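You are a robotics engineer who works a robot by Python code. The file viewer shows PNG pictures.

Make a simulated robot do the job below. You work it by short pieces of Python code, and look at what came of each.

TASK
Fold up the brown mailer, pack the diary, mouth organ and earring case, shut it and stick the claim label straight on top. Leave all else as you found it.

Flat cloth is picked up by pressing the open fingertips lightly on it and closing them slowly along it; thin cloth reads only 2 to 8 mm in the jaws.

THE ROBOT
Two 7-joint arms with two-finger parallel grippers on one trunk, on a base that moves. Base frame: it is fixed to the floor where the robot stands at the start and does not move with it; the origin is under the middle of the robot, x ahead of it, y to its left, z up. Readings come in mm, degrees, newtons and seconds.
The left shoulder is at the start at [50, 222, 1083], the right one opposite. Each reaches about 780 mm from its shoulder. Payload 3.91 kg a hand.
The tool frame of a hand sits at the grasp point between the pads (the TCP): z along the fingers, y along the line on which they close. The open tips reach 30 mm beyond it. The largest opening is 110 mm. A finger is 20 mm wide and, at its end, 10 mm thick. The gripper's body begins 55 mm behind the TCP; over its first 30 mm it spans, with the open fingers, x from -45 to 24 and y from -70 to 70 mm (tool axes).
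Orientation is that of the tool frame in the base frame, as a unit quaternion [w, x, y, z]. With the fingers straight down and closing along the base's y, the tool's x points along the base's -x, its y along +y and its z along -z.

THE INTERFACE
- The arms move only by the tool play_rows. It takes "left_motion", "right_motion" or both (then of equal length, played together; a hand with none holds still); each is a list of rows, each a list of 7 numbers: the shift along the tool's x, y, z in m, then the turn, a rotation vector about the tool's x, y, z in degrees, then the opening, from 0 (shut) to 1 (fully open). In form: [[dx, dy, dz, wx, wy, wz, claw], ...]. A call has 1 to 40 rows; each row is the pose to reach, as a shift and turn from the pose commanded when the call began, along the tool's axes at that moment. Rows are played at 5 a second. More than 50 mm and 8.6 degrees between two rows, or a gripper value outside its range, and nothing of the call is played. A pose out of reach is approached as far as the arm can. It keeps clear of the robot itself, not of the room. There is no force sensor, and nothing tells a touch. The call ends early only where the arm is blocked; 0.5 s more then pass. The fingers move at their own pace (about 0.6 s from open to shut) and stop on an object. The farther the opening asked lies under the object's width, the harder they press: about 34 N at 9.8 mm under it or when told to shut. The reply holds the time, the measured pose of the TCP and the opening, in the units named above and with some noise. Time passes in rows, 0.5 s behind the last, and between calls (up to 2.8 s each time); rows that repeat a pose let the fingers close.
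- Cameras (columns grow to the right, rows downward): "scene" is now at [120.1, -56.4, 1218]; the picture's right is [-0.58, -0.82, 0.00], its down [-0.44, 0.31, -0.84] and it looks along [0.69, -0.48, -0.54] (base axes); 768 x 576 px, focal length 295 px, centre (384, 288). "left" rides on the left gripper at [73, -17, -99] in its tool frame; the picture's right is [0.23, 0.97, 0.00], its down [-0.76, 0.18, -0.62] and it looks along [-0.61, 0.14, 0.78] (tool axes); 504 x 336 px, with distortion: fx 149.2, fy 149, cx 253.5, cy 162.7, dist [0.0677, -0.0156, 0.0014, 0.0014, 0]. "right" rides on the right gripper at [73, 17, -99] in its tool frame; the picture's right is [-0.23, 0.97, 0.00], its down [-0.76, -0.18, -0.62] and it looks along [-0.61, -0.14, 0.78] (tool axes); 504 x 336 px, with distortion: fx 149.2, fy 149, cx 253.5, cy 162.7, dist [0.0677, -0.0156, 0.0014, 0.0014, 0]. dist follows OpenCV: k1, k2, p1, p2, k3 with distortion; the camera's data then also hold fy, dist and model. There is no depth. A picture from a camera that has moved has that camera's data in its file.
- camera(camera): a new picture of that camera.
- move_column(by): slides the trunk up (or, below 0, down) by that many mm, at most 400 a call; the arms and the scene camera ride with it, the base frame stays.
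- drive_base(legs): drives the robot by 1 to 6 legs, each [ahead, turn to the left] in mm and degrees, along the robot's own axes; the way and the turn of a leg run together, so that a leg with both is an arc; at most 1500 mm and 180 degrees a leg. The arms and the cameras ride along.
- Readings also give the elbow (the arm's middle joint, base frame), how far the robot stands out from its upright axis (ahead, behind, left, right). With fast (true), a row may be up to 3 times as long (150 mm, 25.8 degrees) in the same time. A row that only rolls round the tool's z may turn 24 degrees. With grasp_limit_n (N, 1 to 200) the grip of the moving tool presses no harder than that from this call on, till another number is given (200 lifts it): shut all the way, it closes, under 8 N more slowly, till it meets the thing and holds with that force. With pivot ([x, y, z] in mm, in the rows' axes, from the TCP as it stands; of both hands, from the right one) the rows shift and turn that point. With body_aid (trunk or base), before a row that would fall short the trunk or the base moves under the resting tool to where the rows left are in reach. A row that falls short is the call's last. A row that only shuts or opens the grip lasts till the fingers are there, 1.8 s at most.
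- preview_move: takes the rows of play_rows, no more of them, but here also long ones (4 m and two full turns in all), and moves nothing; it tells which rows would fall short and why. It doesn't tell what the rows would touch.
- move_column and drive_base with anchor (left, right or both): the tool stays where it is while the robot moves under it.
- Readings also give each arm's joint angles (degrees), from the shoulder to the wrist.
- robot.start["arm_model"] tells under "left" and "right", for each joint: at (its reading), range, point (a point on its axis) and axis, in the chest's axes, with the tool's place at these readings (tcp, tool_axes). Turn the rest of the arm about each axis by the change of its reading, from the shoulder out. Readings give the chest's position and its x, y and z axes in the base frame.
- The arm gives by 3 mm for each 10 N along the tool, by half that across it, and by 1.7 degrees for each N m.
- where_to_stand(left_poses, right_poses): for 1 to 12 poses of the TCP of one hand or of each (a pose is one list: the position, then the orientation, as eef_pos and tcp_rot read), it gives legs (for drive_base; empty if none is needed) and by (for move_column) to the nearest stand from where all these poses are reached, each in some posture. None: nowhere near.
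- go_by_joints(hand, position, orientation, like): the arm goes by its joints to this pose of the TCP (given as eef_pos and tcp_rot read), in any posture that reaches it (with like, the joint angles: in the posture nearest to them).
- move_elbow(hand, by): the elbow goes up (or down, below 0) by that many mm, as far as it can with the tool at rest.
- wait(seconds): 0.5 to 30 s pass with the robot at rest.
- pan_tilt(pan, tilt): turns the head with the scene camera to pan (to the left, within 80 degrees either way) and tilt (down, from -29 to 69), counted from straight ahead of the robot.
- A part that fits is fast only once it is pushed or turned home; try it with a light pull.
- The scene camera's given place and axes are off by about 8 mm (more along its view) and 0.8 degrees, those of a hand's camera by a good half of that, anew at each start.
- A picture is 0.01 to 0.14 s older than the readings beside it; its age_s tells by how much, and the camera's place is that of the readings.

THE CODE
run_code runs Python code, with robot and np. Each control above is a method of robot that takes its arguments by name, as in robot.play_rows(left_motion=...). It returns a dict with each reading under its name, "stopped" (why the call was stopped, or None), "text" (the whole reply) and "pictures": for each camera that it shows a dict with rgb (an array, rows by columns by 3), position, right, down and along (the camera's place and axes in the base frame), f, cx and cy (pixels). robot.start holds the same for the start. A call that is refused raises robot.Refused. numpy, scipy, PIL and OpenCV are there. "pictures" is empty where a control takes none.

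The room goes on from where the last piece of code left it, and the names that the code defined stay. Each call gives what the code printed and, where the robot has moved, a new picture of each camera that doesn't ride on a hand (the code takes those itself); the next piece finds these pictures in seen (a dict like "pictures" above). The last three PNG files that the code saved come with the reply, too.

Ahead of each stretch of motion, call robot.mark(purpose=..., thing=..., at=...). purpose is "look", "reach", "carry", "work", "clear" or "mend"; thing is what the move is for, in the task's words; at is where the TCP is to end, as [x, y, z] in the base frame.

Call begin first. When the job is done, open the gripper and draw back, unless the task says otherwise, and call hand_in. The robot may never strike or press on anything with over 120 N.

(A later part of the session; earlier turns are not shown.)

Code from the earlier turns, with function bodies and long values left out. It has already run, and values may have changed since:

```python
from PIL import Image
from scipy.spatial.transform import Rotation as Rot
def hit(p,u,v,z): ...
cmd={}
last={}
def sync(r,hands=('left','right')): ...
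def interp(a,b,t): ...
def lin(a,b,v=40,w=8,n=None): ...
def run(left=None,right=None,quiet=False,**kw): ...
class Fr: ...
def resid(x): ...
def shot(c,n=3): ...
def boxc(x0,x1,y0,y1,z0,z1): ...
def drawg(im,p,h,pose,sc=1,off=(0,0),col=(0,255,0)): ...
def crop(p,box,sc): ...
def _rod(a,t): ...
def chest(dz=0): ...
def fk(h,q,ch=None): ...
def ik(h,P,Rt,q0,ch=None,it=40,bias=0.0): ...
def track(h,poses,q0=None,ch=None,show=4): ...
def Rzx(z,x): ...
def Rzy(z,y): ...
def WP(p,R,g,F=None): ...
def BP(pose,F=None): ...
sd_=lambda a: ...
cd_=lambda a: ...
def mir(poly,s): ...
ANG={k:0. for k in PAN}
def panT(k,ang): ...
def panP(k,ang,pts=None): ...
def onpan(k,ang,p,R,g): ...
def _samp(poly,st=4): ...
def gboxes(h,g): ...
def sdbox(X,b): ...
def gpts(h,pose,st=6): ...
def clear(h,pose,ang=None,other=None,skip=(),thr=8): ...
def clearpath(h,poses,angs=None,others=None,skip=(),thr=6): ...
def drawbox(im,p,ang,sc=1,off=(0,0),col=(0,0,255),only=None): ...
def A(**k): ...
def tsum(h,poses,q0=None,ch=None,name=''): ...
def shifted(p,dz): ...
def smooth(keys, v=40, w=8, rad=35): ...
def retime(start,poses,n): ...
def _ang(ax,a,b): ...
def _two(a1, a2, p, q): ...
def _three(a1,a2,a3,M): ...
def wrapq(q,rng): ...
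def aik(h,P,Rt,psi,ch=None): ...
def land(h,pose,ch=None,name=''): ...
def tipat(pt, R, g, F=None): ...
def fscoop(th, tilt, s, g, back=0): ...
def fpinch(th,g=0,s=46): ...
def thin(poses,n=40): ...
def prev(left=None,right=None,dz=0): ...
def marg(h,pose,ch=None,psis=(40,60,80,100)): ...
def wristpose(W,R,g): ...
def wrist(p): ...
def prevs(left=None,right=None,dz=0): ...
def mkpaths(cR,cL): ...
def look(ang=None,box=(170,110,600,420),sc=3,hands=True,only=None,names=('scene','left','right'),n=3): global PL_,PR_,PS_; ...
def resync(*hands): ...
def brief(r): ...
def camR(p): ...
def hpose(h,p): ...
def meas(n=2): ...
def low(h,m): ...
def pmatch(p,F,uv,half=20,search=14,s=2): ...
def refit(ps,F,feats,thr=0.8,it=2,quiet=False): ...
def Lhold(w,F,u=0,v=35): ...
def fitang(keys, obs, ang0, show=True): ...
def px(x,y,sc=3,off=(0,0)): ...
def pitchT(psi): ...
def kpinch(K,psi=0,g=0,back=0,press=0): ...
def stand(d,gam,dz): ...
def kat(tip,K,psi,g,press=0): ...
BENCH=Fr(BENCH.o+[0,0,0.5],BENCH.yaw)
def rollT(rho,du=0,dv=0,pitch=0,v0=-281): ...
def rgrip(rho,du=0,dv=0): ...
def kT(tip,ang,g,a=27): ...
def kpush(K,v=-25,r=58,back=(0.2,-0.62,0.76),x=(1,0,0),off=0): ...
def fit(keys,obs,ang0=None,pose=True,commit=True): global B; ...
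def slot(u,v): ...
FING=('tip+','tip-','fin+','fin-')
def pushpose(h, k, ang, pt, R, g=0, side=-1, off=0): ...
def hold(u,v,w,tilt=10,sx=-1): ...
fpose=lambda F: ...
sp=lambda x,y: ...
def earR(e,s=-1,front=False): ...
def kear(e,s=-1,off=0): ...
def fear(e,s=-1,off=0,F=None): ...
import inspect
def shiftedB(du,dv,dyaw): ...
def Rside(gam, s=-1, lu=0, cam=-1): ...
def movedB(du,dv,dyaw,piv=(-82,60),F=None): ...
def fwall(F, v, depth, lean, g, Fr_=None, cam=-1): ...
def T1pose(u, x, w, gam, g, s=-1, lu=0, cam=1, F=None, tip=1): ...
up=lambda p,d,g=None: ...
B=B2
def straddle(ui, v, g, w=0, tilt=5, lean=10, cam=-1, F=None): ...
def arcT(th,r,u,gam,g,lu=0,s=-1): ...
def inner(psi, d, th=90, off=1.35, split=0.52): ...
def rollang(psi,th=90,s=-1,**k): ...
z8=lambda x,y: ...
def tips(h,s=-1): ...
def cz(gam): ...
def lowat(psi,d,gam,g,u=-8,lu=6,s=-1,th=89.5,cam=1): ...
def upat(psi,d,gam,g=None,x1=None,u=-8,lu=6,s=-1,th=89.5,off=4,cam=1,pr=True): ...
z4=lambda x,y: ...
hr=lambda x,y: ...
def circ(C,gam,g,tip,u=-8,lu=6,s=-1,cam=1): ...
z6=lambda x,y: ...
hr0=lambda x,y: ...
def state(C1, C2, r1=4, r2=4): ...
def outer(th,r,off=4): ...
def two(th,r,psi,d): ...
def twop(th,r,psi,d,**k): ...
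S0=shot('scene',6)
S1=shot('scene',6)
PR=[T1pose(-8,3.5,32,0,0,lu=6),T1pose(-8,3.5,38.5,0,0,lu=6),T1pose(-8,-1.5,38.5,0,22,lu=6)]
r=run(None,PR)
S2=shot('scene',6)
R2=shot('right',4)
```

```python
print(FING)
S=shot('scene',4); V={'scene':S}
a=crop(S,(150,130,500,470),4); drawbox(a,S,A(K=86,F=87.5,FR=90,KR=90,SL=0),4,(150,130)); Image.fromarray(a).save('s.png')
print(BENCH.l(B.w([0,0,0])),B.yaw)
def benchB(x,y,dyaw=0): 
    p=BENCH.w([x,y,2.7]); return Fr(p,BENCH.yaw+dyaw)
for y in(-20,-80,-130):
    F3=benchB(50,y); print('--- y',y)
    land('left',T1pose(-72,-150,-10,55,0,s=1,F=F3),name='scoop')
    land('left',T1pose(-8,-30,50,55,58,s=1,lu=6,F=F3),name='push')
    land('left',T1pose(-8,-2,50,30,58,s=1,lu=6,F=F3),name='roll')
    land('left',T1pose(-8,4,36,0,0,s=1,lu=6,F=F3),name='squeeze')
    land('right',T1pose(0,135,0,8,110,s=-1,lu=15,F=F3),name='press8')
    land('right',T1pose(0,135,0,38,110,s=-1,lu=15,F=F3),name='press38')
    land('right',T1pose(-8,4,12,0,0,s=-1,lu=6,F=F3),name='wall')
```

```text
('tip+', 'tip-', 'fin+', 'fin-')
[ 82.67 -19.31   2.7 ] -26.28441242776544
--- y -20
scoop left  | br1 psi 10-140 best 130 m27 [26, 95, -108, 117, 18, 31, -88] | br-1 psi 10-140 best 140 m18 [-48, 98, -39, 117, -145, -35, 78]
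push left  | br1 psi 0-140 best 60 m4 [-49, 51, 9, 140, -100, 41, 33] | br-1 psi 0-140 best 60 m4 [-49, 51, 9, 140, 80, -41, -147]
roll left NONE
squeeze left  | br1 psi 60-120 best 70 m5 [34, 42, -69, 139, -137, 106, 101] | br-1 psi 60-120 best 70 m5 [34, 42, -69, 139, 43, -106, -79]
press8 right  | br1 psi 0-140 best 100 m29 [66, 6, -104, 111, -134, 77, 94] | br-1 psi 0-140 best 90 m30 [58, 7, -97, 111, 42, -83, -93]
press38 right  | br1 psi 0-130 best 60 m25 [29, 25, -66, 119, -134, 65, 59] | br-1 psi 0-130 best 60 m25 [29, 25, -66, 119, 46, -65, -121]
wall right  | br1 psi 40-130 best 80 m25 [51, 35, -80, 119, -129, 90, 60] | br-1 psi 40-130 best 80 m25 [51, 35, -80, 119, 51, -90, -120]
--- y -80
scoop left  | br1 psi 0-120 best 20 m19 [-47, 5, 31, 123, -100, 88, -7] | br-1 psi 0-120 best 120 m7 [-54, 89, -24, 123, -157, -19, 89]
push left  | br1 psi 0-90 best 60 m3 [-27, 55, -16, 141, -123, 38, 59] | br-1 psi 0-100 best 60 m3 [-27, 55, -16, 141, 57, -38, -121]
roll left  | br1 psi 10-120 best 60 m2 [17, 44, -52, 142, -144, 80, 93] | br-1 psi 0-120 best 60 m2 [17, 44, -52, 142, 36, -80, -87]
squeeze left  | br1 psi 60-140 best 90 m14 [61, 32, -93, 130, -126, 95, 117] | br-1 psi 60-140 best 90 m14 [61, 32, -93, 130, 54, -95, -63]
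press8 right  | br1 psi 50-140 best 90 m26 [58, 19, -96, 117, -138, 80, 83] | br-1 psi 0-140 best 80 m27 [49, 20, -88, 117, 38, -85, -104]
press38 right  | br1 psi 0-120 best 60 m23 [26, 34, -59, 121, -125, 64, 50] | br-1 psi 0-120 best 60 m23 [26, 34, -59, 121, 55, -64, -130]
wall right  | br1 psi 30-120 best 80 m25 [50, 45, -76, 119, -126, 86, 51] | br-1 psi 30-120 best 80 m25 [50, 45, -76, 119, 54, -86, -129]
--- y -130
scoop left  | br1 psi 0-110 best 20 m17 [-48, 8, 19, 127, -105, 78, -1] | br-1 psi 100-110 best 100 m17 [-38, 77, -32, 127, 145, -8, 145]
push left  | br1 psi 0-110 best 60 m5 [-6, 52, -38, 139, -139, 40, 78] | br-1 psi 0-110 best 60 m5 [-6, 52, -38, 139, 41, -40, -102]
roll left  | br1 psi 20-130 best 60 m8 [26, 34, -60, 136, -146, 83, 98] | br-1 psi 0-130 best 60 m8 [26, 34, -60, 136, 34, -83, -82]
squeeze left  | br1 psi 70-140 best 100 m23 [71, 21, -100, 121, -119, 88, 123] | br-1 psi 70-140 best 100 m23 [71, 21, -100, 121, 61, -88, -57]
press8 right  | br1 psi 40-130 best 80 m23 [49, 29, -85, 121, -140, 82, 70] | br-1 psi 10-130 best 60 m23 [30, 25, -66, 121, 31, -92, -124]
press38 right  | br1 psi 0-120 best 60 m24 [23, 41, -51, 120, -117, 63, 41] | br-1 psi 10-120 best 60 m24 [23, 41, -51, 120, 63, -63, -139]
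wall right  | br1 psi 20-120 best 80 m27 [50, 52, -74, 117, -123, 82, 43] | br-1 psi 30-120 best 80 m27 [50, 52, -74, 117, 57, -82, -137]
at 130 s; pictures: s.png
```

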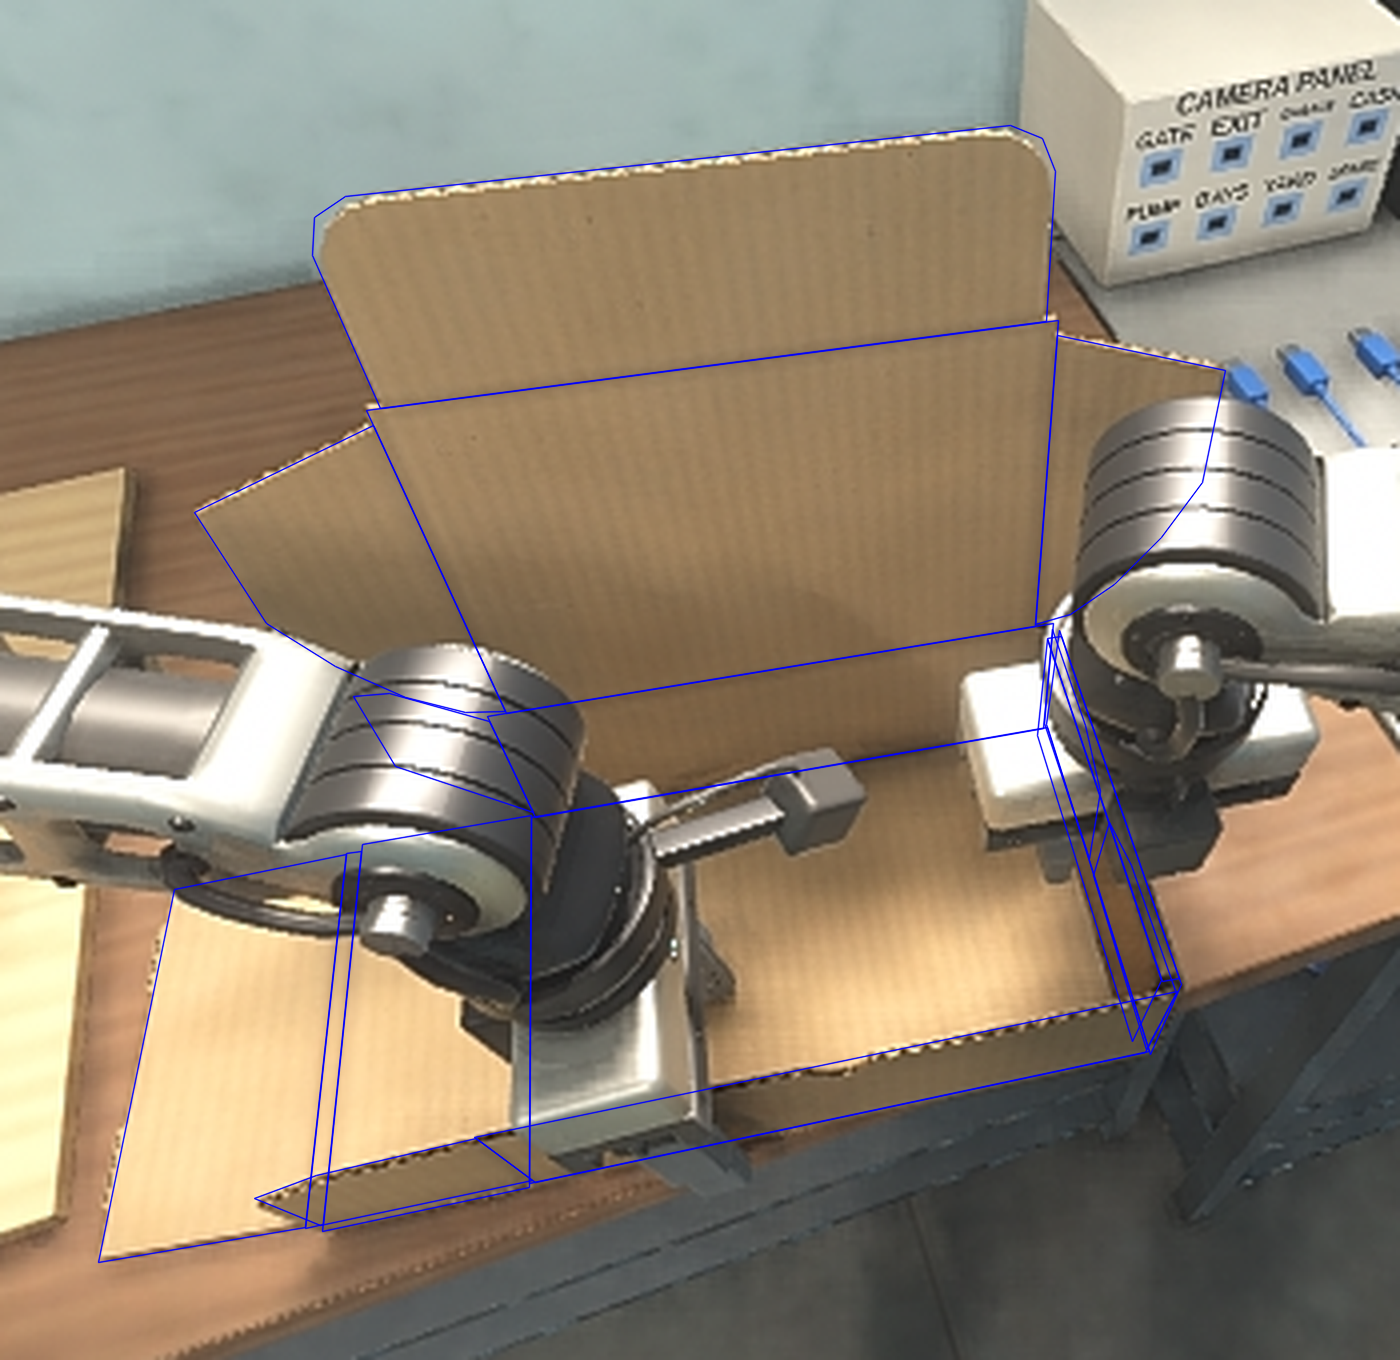

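```python
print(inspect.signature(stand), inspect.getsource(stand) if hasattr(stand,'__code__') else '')
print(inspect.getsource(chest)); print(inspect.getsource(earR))
q=hit(S,*px(1175,660,3,(130,130)),819.5) if False else None
def summary(F3,ch):
    out=[]
    for h,p in[('left',T1pose(-72,-150,-10,55,0,s=1,F=F3)),('left',T1pose(-50,-60,70,58,30,s=1,lu=0,F=F3)),('left',T1pose(-8,-30,50,55,58,s=1,lu=0,F=F3)),('left',T1pose(-8,-10,52,42,58,s=1,lu=0,F=F3)),('left',T1pose(-8,-2,50,30,58,s=1,lu=0,F=F3)),('left',T1pose(-8,4,36,0,0,s=1,lu=0,F=F3)),
      ('right',T1pose(0,135,0,8,110,s=-1,lu=15,F=F3)),('right',T1pose(0,135,0,38,110,s=-1,lu=15,F=F3)),('right',T1pose(-8,4,12,0,0,s=-1,lu=6,F=F3))]:
        out.append(round(marg(h,p,ch,psis=(20,40,60,80,100))[0]))
    return out
c0,C0=chest()
def chs(turn,back=0,dz=0):
    o=np.array([*last['robot x, y, heading'][:2],0.]); Rz=Rot.from_rotvec([0,0,np.radians(turn)]).as_matrix(); C=Rz@C0
    return (o+Rz@(c0-o)-back*C[:,0]+[0,0,dz],C)
for y in(-100,-130,-165):
    for dyaw in(0,6):
        F3=benchB(50+280*sd_(dyaw),y,dyaw)
        for turn,back,dz in[(0,0,0),(0,0,35),(15,0,0),(15,40,0)]:
            print(y,dyaw,(turn,back,dz),summary(F3,chs(turn,back,dz)))
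```

```text
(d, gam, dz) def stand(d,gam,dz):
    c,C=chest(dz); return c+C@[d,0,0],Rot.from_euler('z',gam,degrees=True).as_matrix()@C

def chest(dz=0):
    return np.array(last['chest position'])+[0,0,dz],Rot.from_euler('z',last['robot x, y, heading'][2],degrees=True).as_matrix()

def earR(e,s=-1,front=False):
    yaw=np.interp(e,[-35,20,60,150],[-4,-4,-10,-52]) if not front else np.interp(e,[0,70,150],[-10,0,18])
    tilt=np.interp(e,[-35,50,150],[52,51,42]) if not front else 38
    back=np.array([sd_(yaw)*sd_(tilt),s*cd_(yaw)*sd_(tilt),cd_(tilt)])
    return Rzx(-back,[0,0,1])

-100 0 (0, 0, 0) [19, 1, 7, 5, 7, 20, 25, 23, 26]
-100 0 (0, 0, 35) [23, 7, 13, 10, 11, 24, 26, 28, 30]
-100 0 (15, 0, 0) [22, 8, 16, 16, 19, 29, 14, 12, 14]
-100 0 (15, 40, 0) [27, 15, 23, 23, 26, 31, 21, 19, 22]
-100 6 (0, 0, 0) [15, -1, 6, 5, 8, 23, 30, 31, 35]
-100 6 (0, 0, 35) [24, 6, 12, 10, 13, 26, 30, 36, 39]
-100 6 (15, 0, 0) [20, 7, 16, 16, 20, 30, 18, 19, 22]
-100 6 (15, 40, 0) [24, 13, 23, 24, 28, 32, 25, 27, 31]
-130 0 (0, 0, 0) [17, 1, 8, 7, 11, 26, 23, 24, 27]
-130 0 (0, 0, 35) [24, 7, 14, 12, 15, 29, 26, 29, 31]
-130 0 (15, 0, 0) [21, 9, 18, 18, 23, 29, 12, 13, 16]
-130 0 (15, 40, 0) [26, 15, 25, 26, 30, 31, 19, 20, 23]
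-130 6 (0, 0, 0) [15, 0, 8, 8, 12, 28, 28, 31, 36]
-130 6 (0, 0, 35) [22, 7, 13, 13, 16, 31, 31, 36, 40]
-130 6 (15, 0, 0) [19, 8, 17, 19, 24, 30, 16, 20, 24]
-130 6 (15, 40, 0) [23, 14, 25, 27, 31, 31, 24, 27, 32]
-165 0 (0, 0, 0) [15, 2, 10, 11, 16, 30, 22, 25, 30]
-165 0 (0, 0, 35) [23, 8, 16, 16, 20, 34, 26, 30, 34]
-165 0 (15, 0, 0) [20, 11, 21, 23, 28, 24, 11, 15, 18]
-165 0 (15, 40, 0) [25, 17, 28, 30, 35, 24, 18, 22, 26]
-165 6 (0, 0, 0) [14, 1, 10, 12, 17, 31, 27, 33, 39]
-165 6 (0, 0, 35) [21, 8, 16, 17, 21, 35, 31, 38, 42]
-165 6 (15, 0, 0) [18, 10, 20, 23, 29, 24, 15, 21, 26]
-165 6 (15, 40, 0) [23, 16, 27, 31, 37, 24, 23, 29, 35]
at 130 s; pictures: none, as the robot has not moved
```

```python
ANG.update(K=86,F=87.5,FR=90,KR=90,SL=0)
def wallgrip(g,w=12,F=None,x=3.4,s=-1,u=-8,lu=6): return T1pose(u,x-g/2,w,0,g,s,lu,F=F)
PR=[wallgrip(22,26),wallgrip(22,12),wallgrip(0),wallgrip(0)]
L0=cmd['left']
La=straddle(-23,50,74,4); Lb=straddle(-23,52,74,44); Lc=straddle(-23,56,74,84)
PL=[L0,L0,L0,La,Lb,Lc]
clearpath('left',PL[3:],ANG,PR[-1]); t=prevs(PL,PR); print(t)
if 'every row' in t:
    robot.mark(purpose='reach',thing='brown mailer (hold it by the finished right wall)',at=PR[-1][0].round().tolist())
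    r=run(PL,PR); tips('right')
    robot.mark(purpose='reach',thing='brown mailer (stand square for the left side)',at=PR[-1][0].round().tolist())
    r=robot.drive_base(legs=[[-60,19.5]],anchor='right'); print(r['text']); sync(r); cmd['right']=(cmd['right'][0],cmd['right'][1],0.)
    tips('right')
    V=look(ANG,box=(200,130,670,500),names=('scene',))
```

```text
left clear: {('tip-', 'base'): (4.1, 0), ('fin+', 'F'): (4.5, 0)}
every row is in reach
left B [-58.7  63.  121. ] err [-1.4  1.2  1.8] rot [-0.1 -0.2  0.3] open 74.1 q [78, 43, -96, 136, -104, 75, 15]
right B [ -10.8 -121.8   42.6] err [ 0.4 -0.7  0.8] rot [-0.1  0.3  0. ] open 8.9 q [53, 33, -81, 116, -128, 91, 68]
t 132.0 stopped None chest [106.2, -430.1, 1202.0]
right 1 u -7.8 x -1.8 w 12.8
right -1 u -7.8 x 7.1 w 12.7
time_s: 135.5
left_eef_pos: [334.6, -402.7, 941.4]
left_tcp_rot: [-0.095, -0.662, 0.743, -0.027]
left_opening: 74.1
left_joint angles: [77.7, 42.8, -96.1, 135.9, -104.6, 75.5, 15.3]
left_elbow: [445.0, -98.2, 1149.3]
right_eef_pos: [332.6, -709.6, 863.8]
right_tcp_rot: [0.01, 0.973, -0.223, 0.05]
right_opening: 8.9
right_joint angles: [49.0, 54.1, -73.9, 119.9, -124.4, 84.1, 71.6]
right_elbow: [102.4, -890.7, 1082.7]
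trunk travel left (down, up): [-445.0, 38.0]
robot x, y, heading: [56.9, -404.0, -18.2]
stands out: [446.0, 293.0, 471.0, 517.0]
chest position: [53.8, -400.8, 1202.1]
chest axes: [[0.9497, -0.3131, 0.0001], [0.3131, 0.9497, -0.0001], [-0.0001, 0.0001, 1.0]]
head pan, tilt: [-0.1, 51.9]
right 1 u -6.7 x 0.7 w 11.7
right -1 u -6.8 x 9.6 w 11.8
at 136 s; pictures: scene, s.png
```

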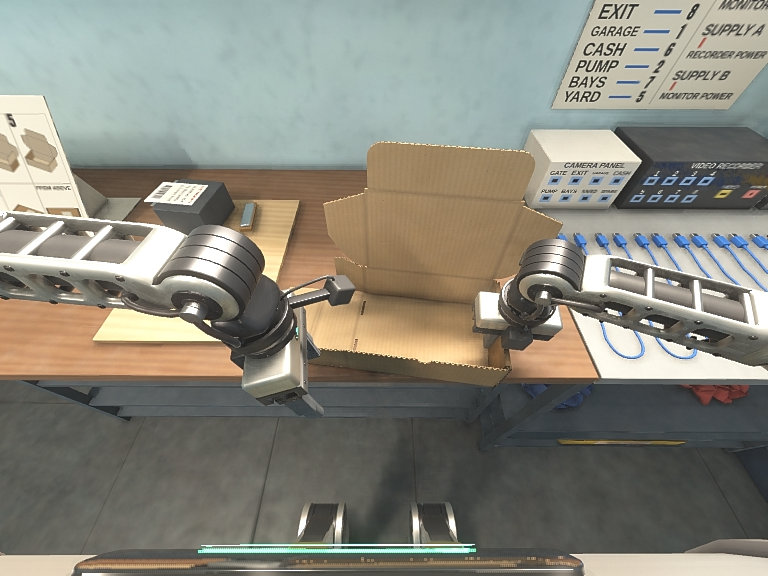

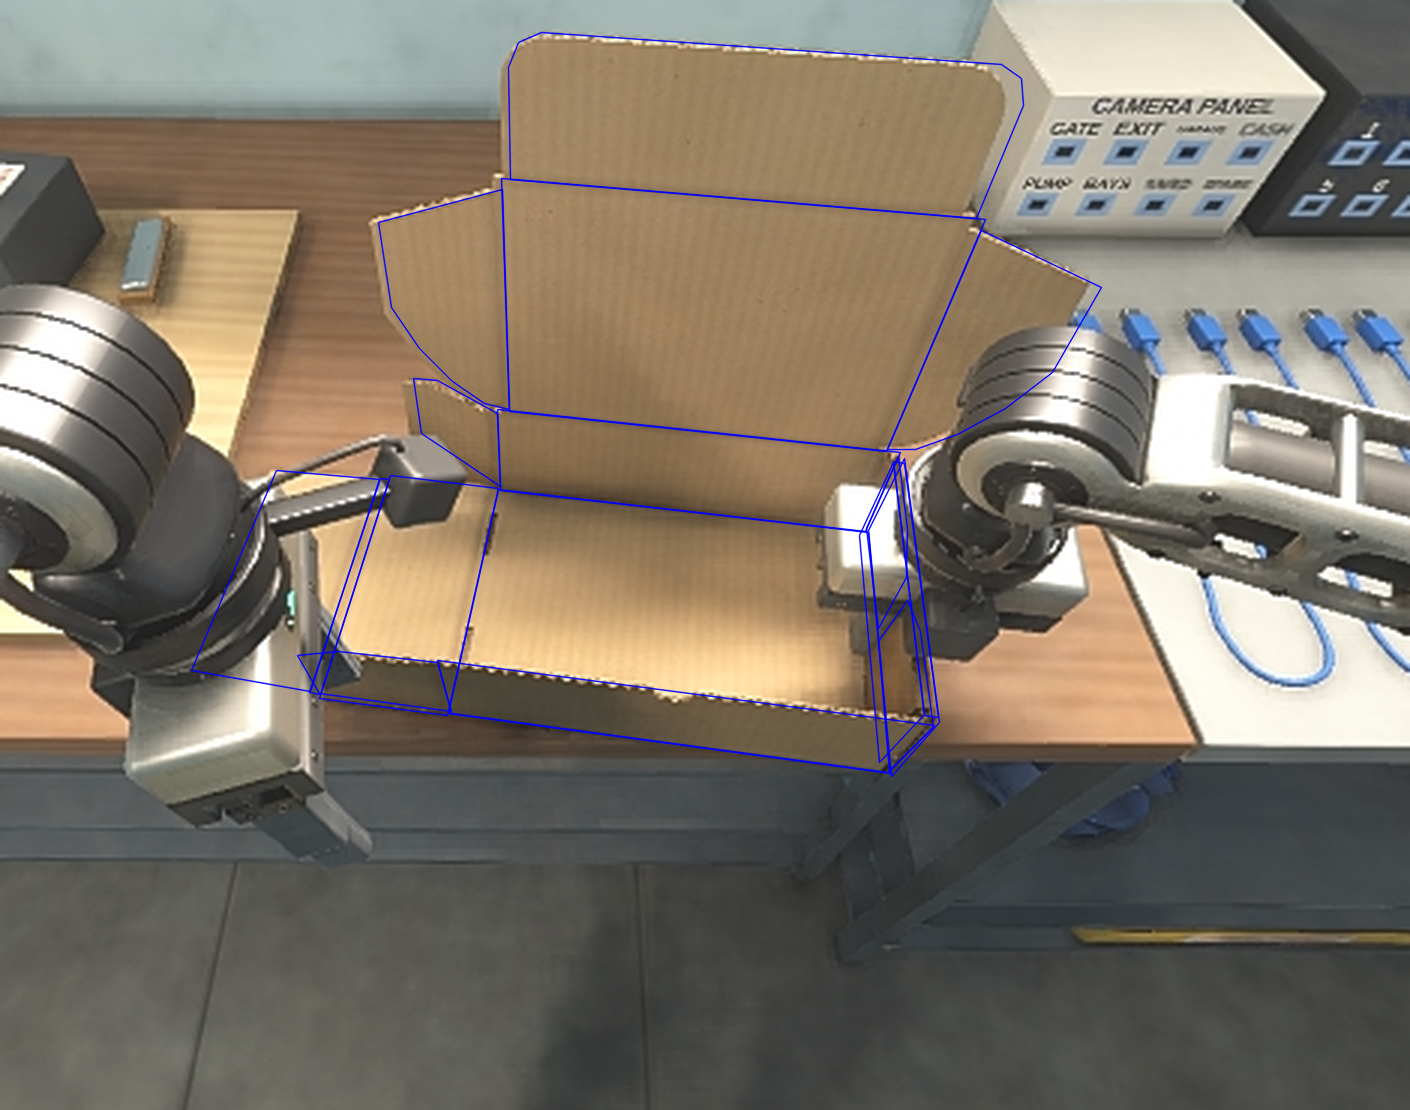

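```python
S=V['scene']; z3=lambda x,y:px(x,y,3,(200,130))
obs=[(S,z3(371,221),'DL',(283,180.5)),(S,z3(1089,284),'DR',(283,-180.5)),(S,z3(493,176),'lid',(314,114.5)),(S,z3(975,213),'lid',(314,-114.5)),
 (S,z3(404,384),'KL',(137,200)),(S,z3(886,773),'F',(-82,-122.5)),(S,z3(932,724),'F',(-157.5,-122.5)),(S,z3(550,671),'F',(-157.5,-122.5),(-157.5,122.5)),(S,z3(600,733),'F',(-82,-122.5),(-82,122.5)),
 (S,z3(490,533),'base',(43,119)),(S,z3(700,512),'base',(80,-122),(80,122))]
fit(['K','F','KL','lid'],obs)
print(BENCH.l(B.w([0,0,0])),B.yaw); tips('right')
print(BP(cmd['right'])[1].as_matrix().round(3))
e=[hit(S,*z3(x,y),819.5) for x,y in[(20,738),(1190,744),(1110,560)]]
print([BENCH.l(np.array(p)).round(1) for p in e])
```

```text
move [-0.1  2.8  0.6] {'K': 82.0, 'F': 88.1, 'KL': -28.5, 'lid': 5.0} res [-0.1 -0.5 -1.3 -0.7  0.3 -0.6  0.7 -0.3 -1.2  0.7 -1.4  1.6 -1.4  1.   1.6  0.6  1.7 -0.5  0.3]
[ 82.92 -16.55   2.7 ] -25.7338879021572
right 1 u -7.8 x -2.0 w 11.7
right -1 u -7.8 x 6.9 w 11.8
[[ 0.99 -0.    0.1 ]
 [-0.   -1.    0.  ]
 [ 0.1  -0.   -0.99]]
[array([  1. , 355.5,   0. ]), array([   3.6, -305.7,    0. ]), array([ 125.9, -306.7,    0. ])]
at 136 s; pictures: none, as the robot has not moved
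```

```python
ANG.update(K=86,lid=0,KL=-29,F=88)
Bprev=B; B3=benchB(50,-70)
R0=cmd['right']; Rrel=BP(R0)
def inF(rel,F,dw=0): return WP(rel[0]+[0,0,dw],rel[1],rel[2],F)
def midF(Fa,Fb,t): return Fr(Fa.w([0,0,0])*(1-t)+Fb.w([0,0,0])*t,Fa.yaw*(1-t)+Fb.yaw*t)
PR=[inF(Rrel,midF(B,B3,t),dw) for t,dw in[(0.08,1.5),(0.3,1.5),(0.55,1.5),(0.8,1.5),(0.95,1),(1,-1),(1,-5)]]
B=B3
K0=kear(-29,1,9); print(BP(K0)[0])
Kapp=up(K0,60)
L0=cmd['left']
Lk=interp(L0,Kapp,0.55); Lk=(B.w([20,285,125]),Lk[1],20)
Lk2=(Kapp[0]+B.R.apply([-15,25,15]),Kapp[1],0)
PL=smooth([L0,Lk,Lk2,Kapp,K0],v=42,w=8,rad=30); print(len(PL),BP(L0)[0])
clearpath('left',PL,ANG,PR[-1]); 
for p in PL[::2]: print(BP(p)[0].round(),round(marg('left',p)[0]))
print(prevs(PL,PR))
B=Bprev
clearpath('left',PL[:4],ANG,R0)
```

```text
[146.03 178.06  38.48]
8 [-89.53 224.79 119.2 ]
left clear: {}
[-53. 245. 121.] 12
[ 21. 279. 122.] 27
[ 97. 260. 100.] 49
[143. 211.  64.] 60
every row is in reach
left clear: {}
at 136 s; pictures: scene
```

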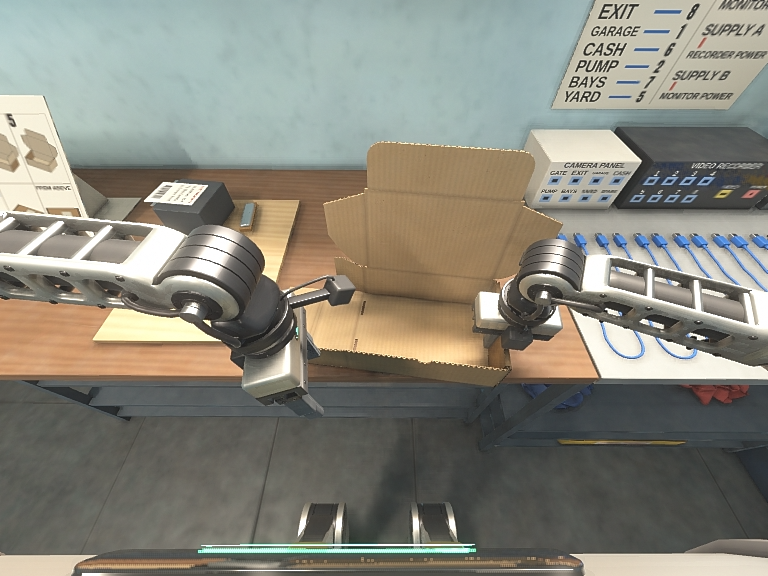

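```python
B=B3
PL=retime(L0,PL,10)
robot.mark(purpose='reach',thing='brown mailer (back left ear; box slid to the bench edge)',at=K0[0].round().tolist())
r=run(PL,PR); tips('right')
V=look(ANG,box=(200,130,670,500))
```

```text
left B [146.8 176.6  38.6] err [ 0.8 -1.5  0.1] rot [ 0.3  0.  -0.2] open 0.0 q [58, 30, -81, 72, -63, 45, -72]
right B [ -11.1 -120.3   41.6] err [-0.2  1.8  5. ] rot [-0.1  0.  -0.1] open 8.9 q [47, 66, -73, 123, -122, 77, 58]
t 138.0 stopped None chest [54.2, -401.5, 1202.7]
right 1 u -8.1 x -0.3 w 11.8
right -1 u -8.1 x 8.6 w 11.8
at 138 s; pictures: scene, s.png, h.png
```

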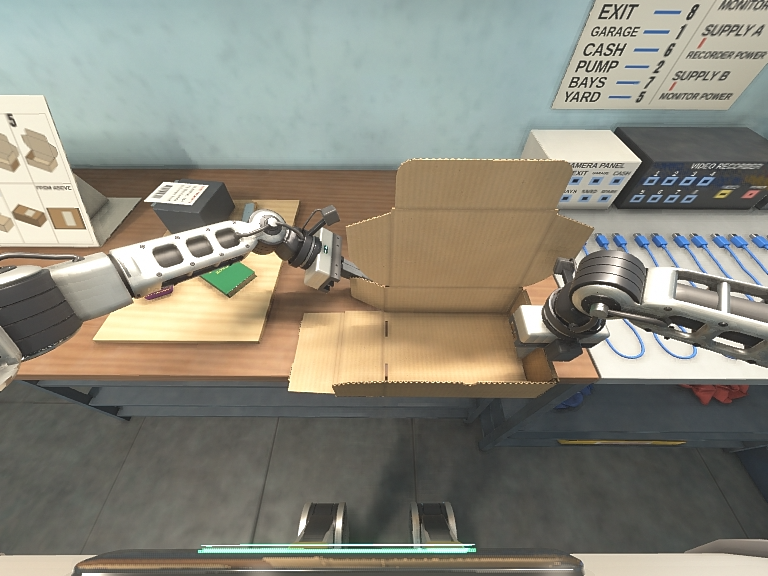

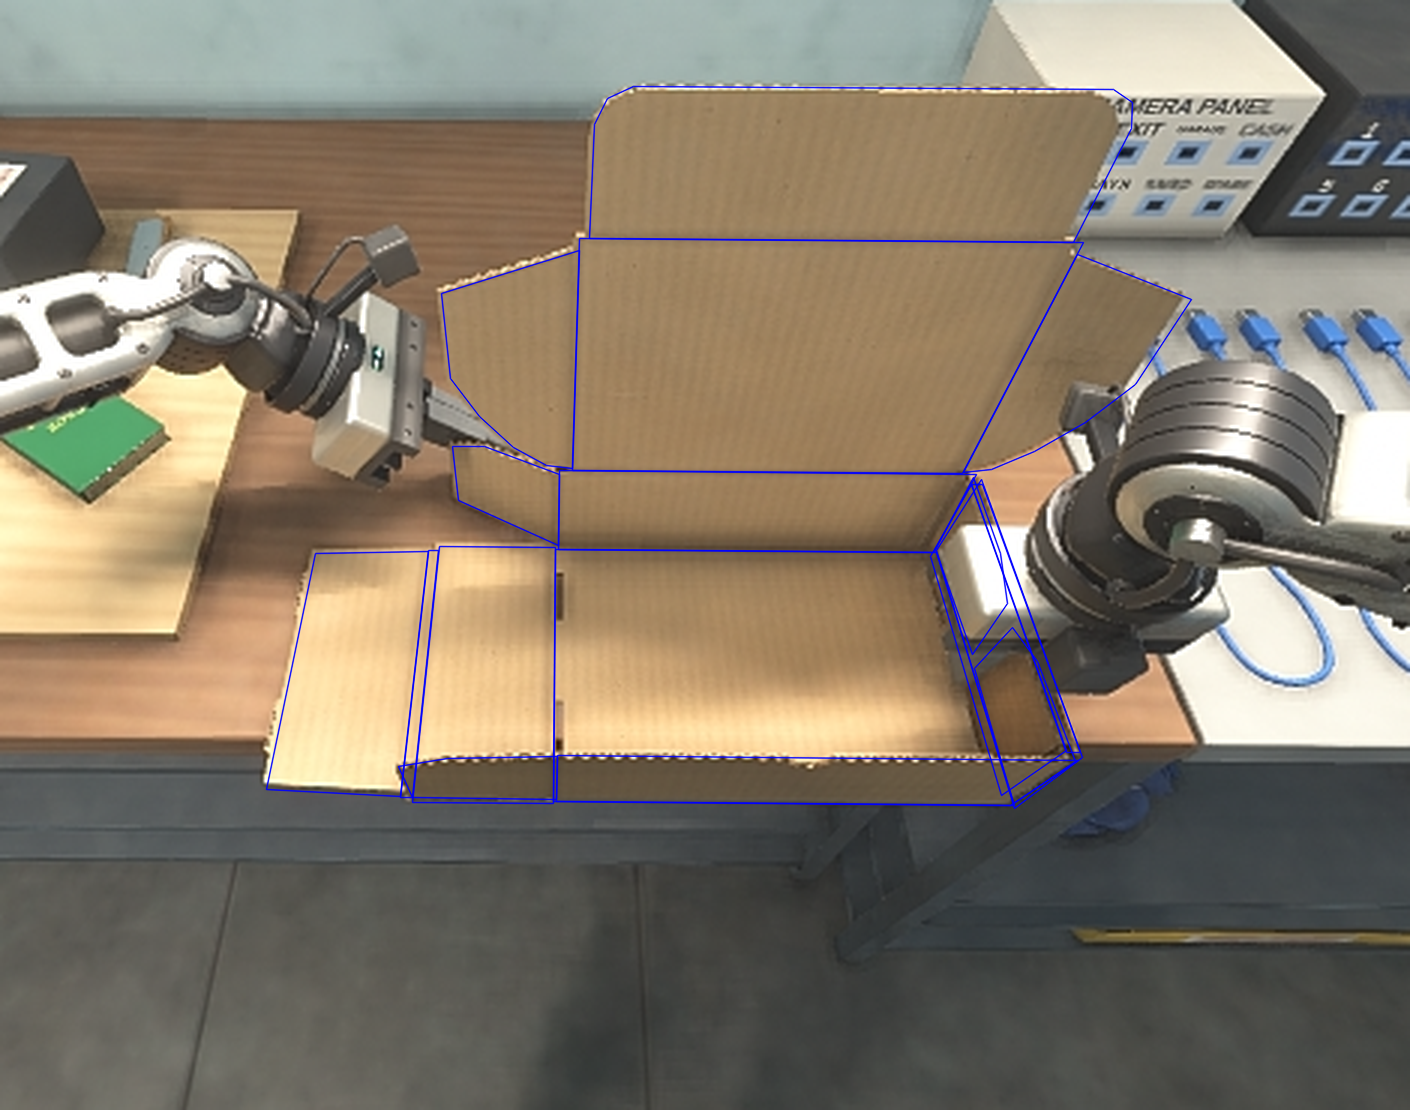

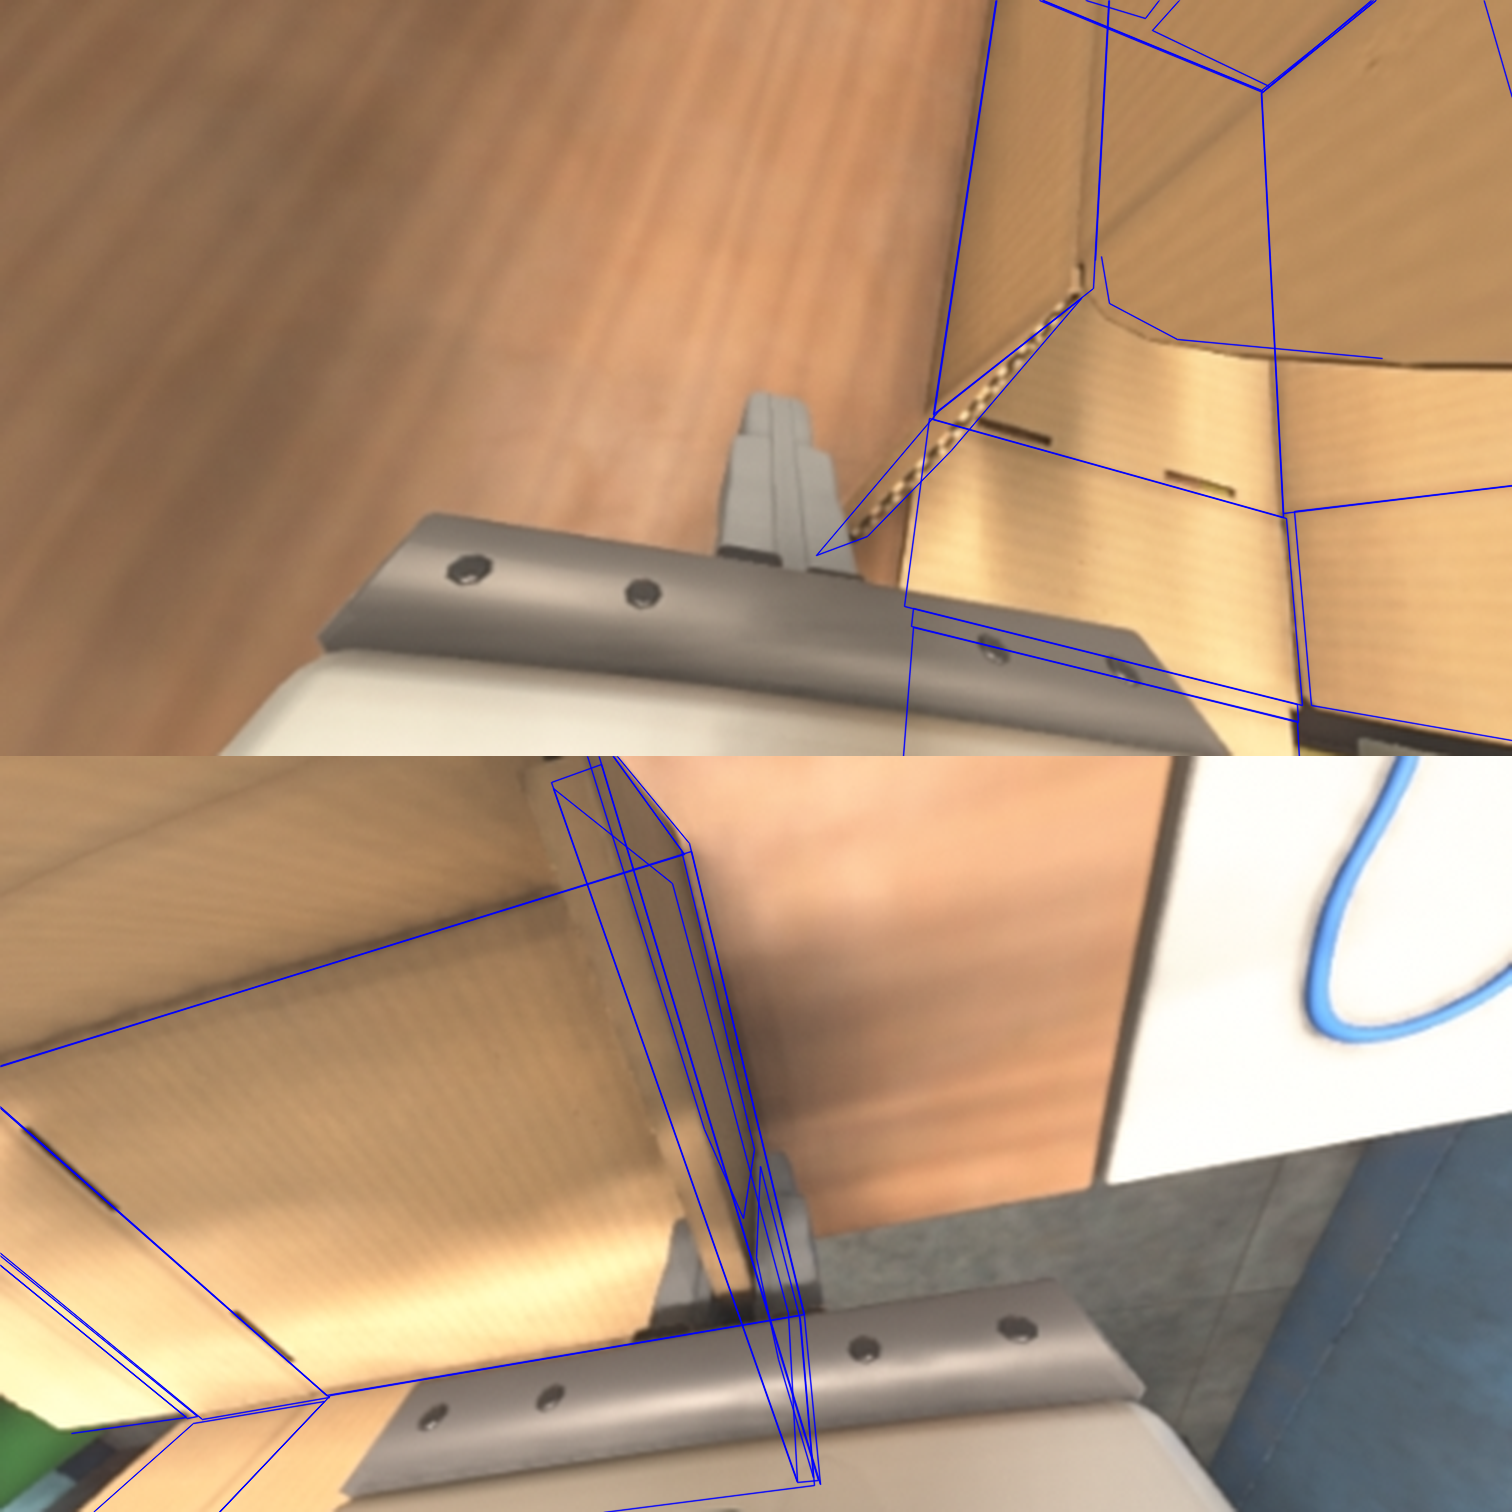

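```python
B=Fr(B.w([0.3,2,0]),B.yaw)
def dens(start,keys,angs,v=30,w=8):
    P=[];Aa=[];cur=start
    for k,a in zip(keys,angs):
        q=lin(cur,k,v,w); P+=q; Aa+=[a]*len(q); cur=k
    return P,Aa
ES=[-18,0,20,40,60,78,94,106,114]
keys=[kear(e,1) for e in ES]; angs=[A(KL=e) for e in ES]
P1,A1=dens(cmd['left'],keys,angs)
F0=fear(0,1,9)
o1=kear(80,1,4); o2=(B.w([0,222,62]),interp(o1,F0,0.4)[1],0.); o3=(B.w([-75,252,58]),interp(o1,F0,0.9)[1],0.); o4=(F0[0]+B.R.apply([-6,35,6]),F0[1],0.)
P2=smooth([P1[-1],o1,o2,o3,o4,F0],v=40,w=8,rad=22); A2=[A(KL=56)]*len(P2)
FS_=[16,36,56,76,94,106,114]
P3,A3=dens(F0,[fear(e,1) for e in FS_],[A(KL=56,FL=e) for e in FS_])
print(len(P1),len(P2),len(P3))
Rh=cmd['right']
clearpath('left',P1,A1,Rh,skip=('KL',)); clearpath('left',P2[2:],A2[2:],Rh); clearpath('left',P3,A3,Rh,skip=('FL',))
for p in (P1+P2+P3): print(BP(p)[0].round(),round(marg('left',p,psis=(20,40,60,80,100))[0]),end=' | ')
print(); print(prevs(P1+P2+P3))
```

```text
10 8 7
left clear: {}
left clear: {('tip+', 'KL'): (3.7, 0), ('tip-', 'KL'): (3.8, 0)}
left clear: {}
[124. 195.  40.] 59 | [100. 206.  42.] 58 | [ 72. 207.  44.] 50 | [ 51. 199.  45.] 43 | [ 34. 184.  47.] 37 | [ 27. 176.  48.] 34 | [ 21. 167.  48.] 31 | [ 15. 149.  49.] 27 | [ 13. 134.  49.] 17 | [ 14. 125.  50.] 11 | [ 17. 144.  49.] 23 | [ 19. 165.  49.] 29 | [  9. 198.  56.] 26 | [-12. 226.  61.] 22 | [-44. 240.  60.] 17 | [-78. 248.  57.] 12 | [-110.  235.   53.] 8 | [-111.  201.   47.] 9 | [-84. 203.  48.] 13 | [-63. 198.  48.] 18 | [-44. 186.  49.] 22 | [-31. 167.  49.] 26 | [-25. 149.  50.] 30 | [-24. 138.  50.] 31 | [-25. 130.  49.] 33 | 
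every row is in reach
at 138 s; pictures: scene
```

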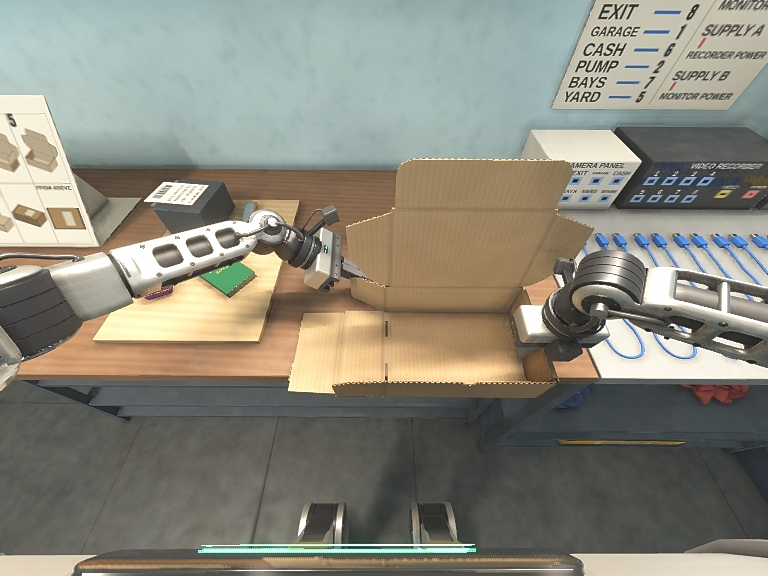

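```python
def kearL(e,off=0):
    yaw=np.interp(e,[-35,20,60,120],[-4,-4,-8,-10]); tilt=np.interp(e,[-35,50,120],[52,51,46])
    R=Rzx(-np.array([sd_(yaw)*sd_(tilt),cd_(yaw)*sd_(tilt),cd_(tilt)]),[0,0,1])
    return pushpose('left','KL',A(KL=e),(80+26,122.5+np.interp(e,[20,60,150],[60,58,56])),R,off=off)
keys=[kearL(e) for e in ES]
P1,A1=dens(cmd['left'],keys,angs)
o1=kearL(80,4); o2=(B.w([0,224,62]),interp(o1,F0,0.4)[1],0.); o3=(B.w([-72,248,56]),interp(o1,F0,0.9)[1],0.); o4=(F0[0]+B.R.apply([-4,32,4]),F0[1],0.)
P2=smooth([P1[-1],o1,o2,o3,o4,F0],v=38,w=8,rad=22); A2=[A(KL=56)]*len(P2)
clearpath('left',P1,A1,Rh,skip=('KL',)); clearpath('left',P2[2:],A2[2:],Rh)
print([round(marg('left',p,psis=(20,40,60,80,100))[0]) for p in P1+P2])
t=prevs(P1+P2); print(t)
if 'every row' in t:
    robot.mark(purpose='work',thing='brown mailer (fold the back left ear in)',at=P1[-1][0].round().tolist())
    r=run(P1+P2); tips('right')
    V=look(A(KL=56),box=(260,200,600,420),sc=4,names=('scene','left'))
```

```text
left clear: {}
left clear: {}
[59, 58, 50, 44, 39, 36, 35, 36, 36, 35, 31, 25, 19, 13, 9, 9]
every row is in reach
left B [-110.8  202.7   47.2] err [0.2 1.2 0.5] rot [-0.2  0.   0.3] open 0.0 q [41, 60, -93, 135, -147, 32, 10]
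right B [ -11.2 -122.7   41.6] err [-0.   1.4  5. ] rot [-0.  -0.1  0.1] open 8.9 q [47, 66, -73, 123, -122, 77, 58]
t 141.6 stopped None chest [53.1, -400.5, 1202.1]
right 1 u -8.1 x -2.5 w 11.7
right -1 u -8.1 x 6.4 w 11.8
at 142 s; pictures: scene, s.png, h.png
```

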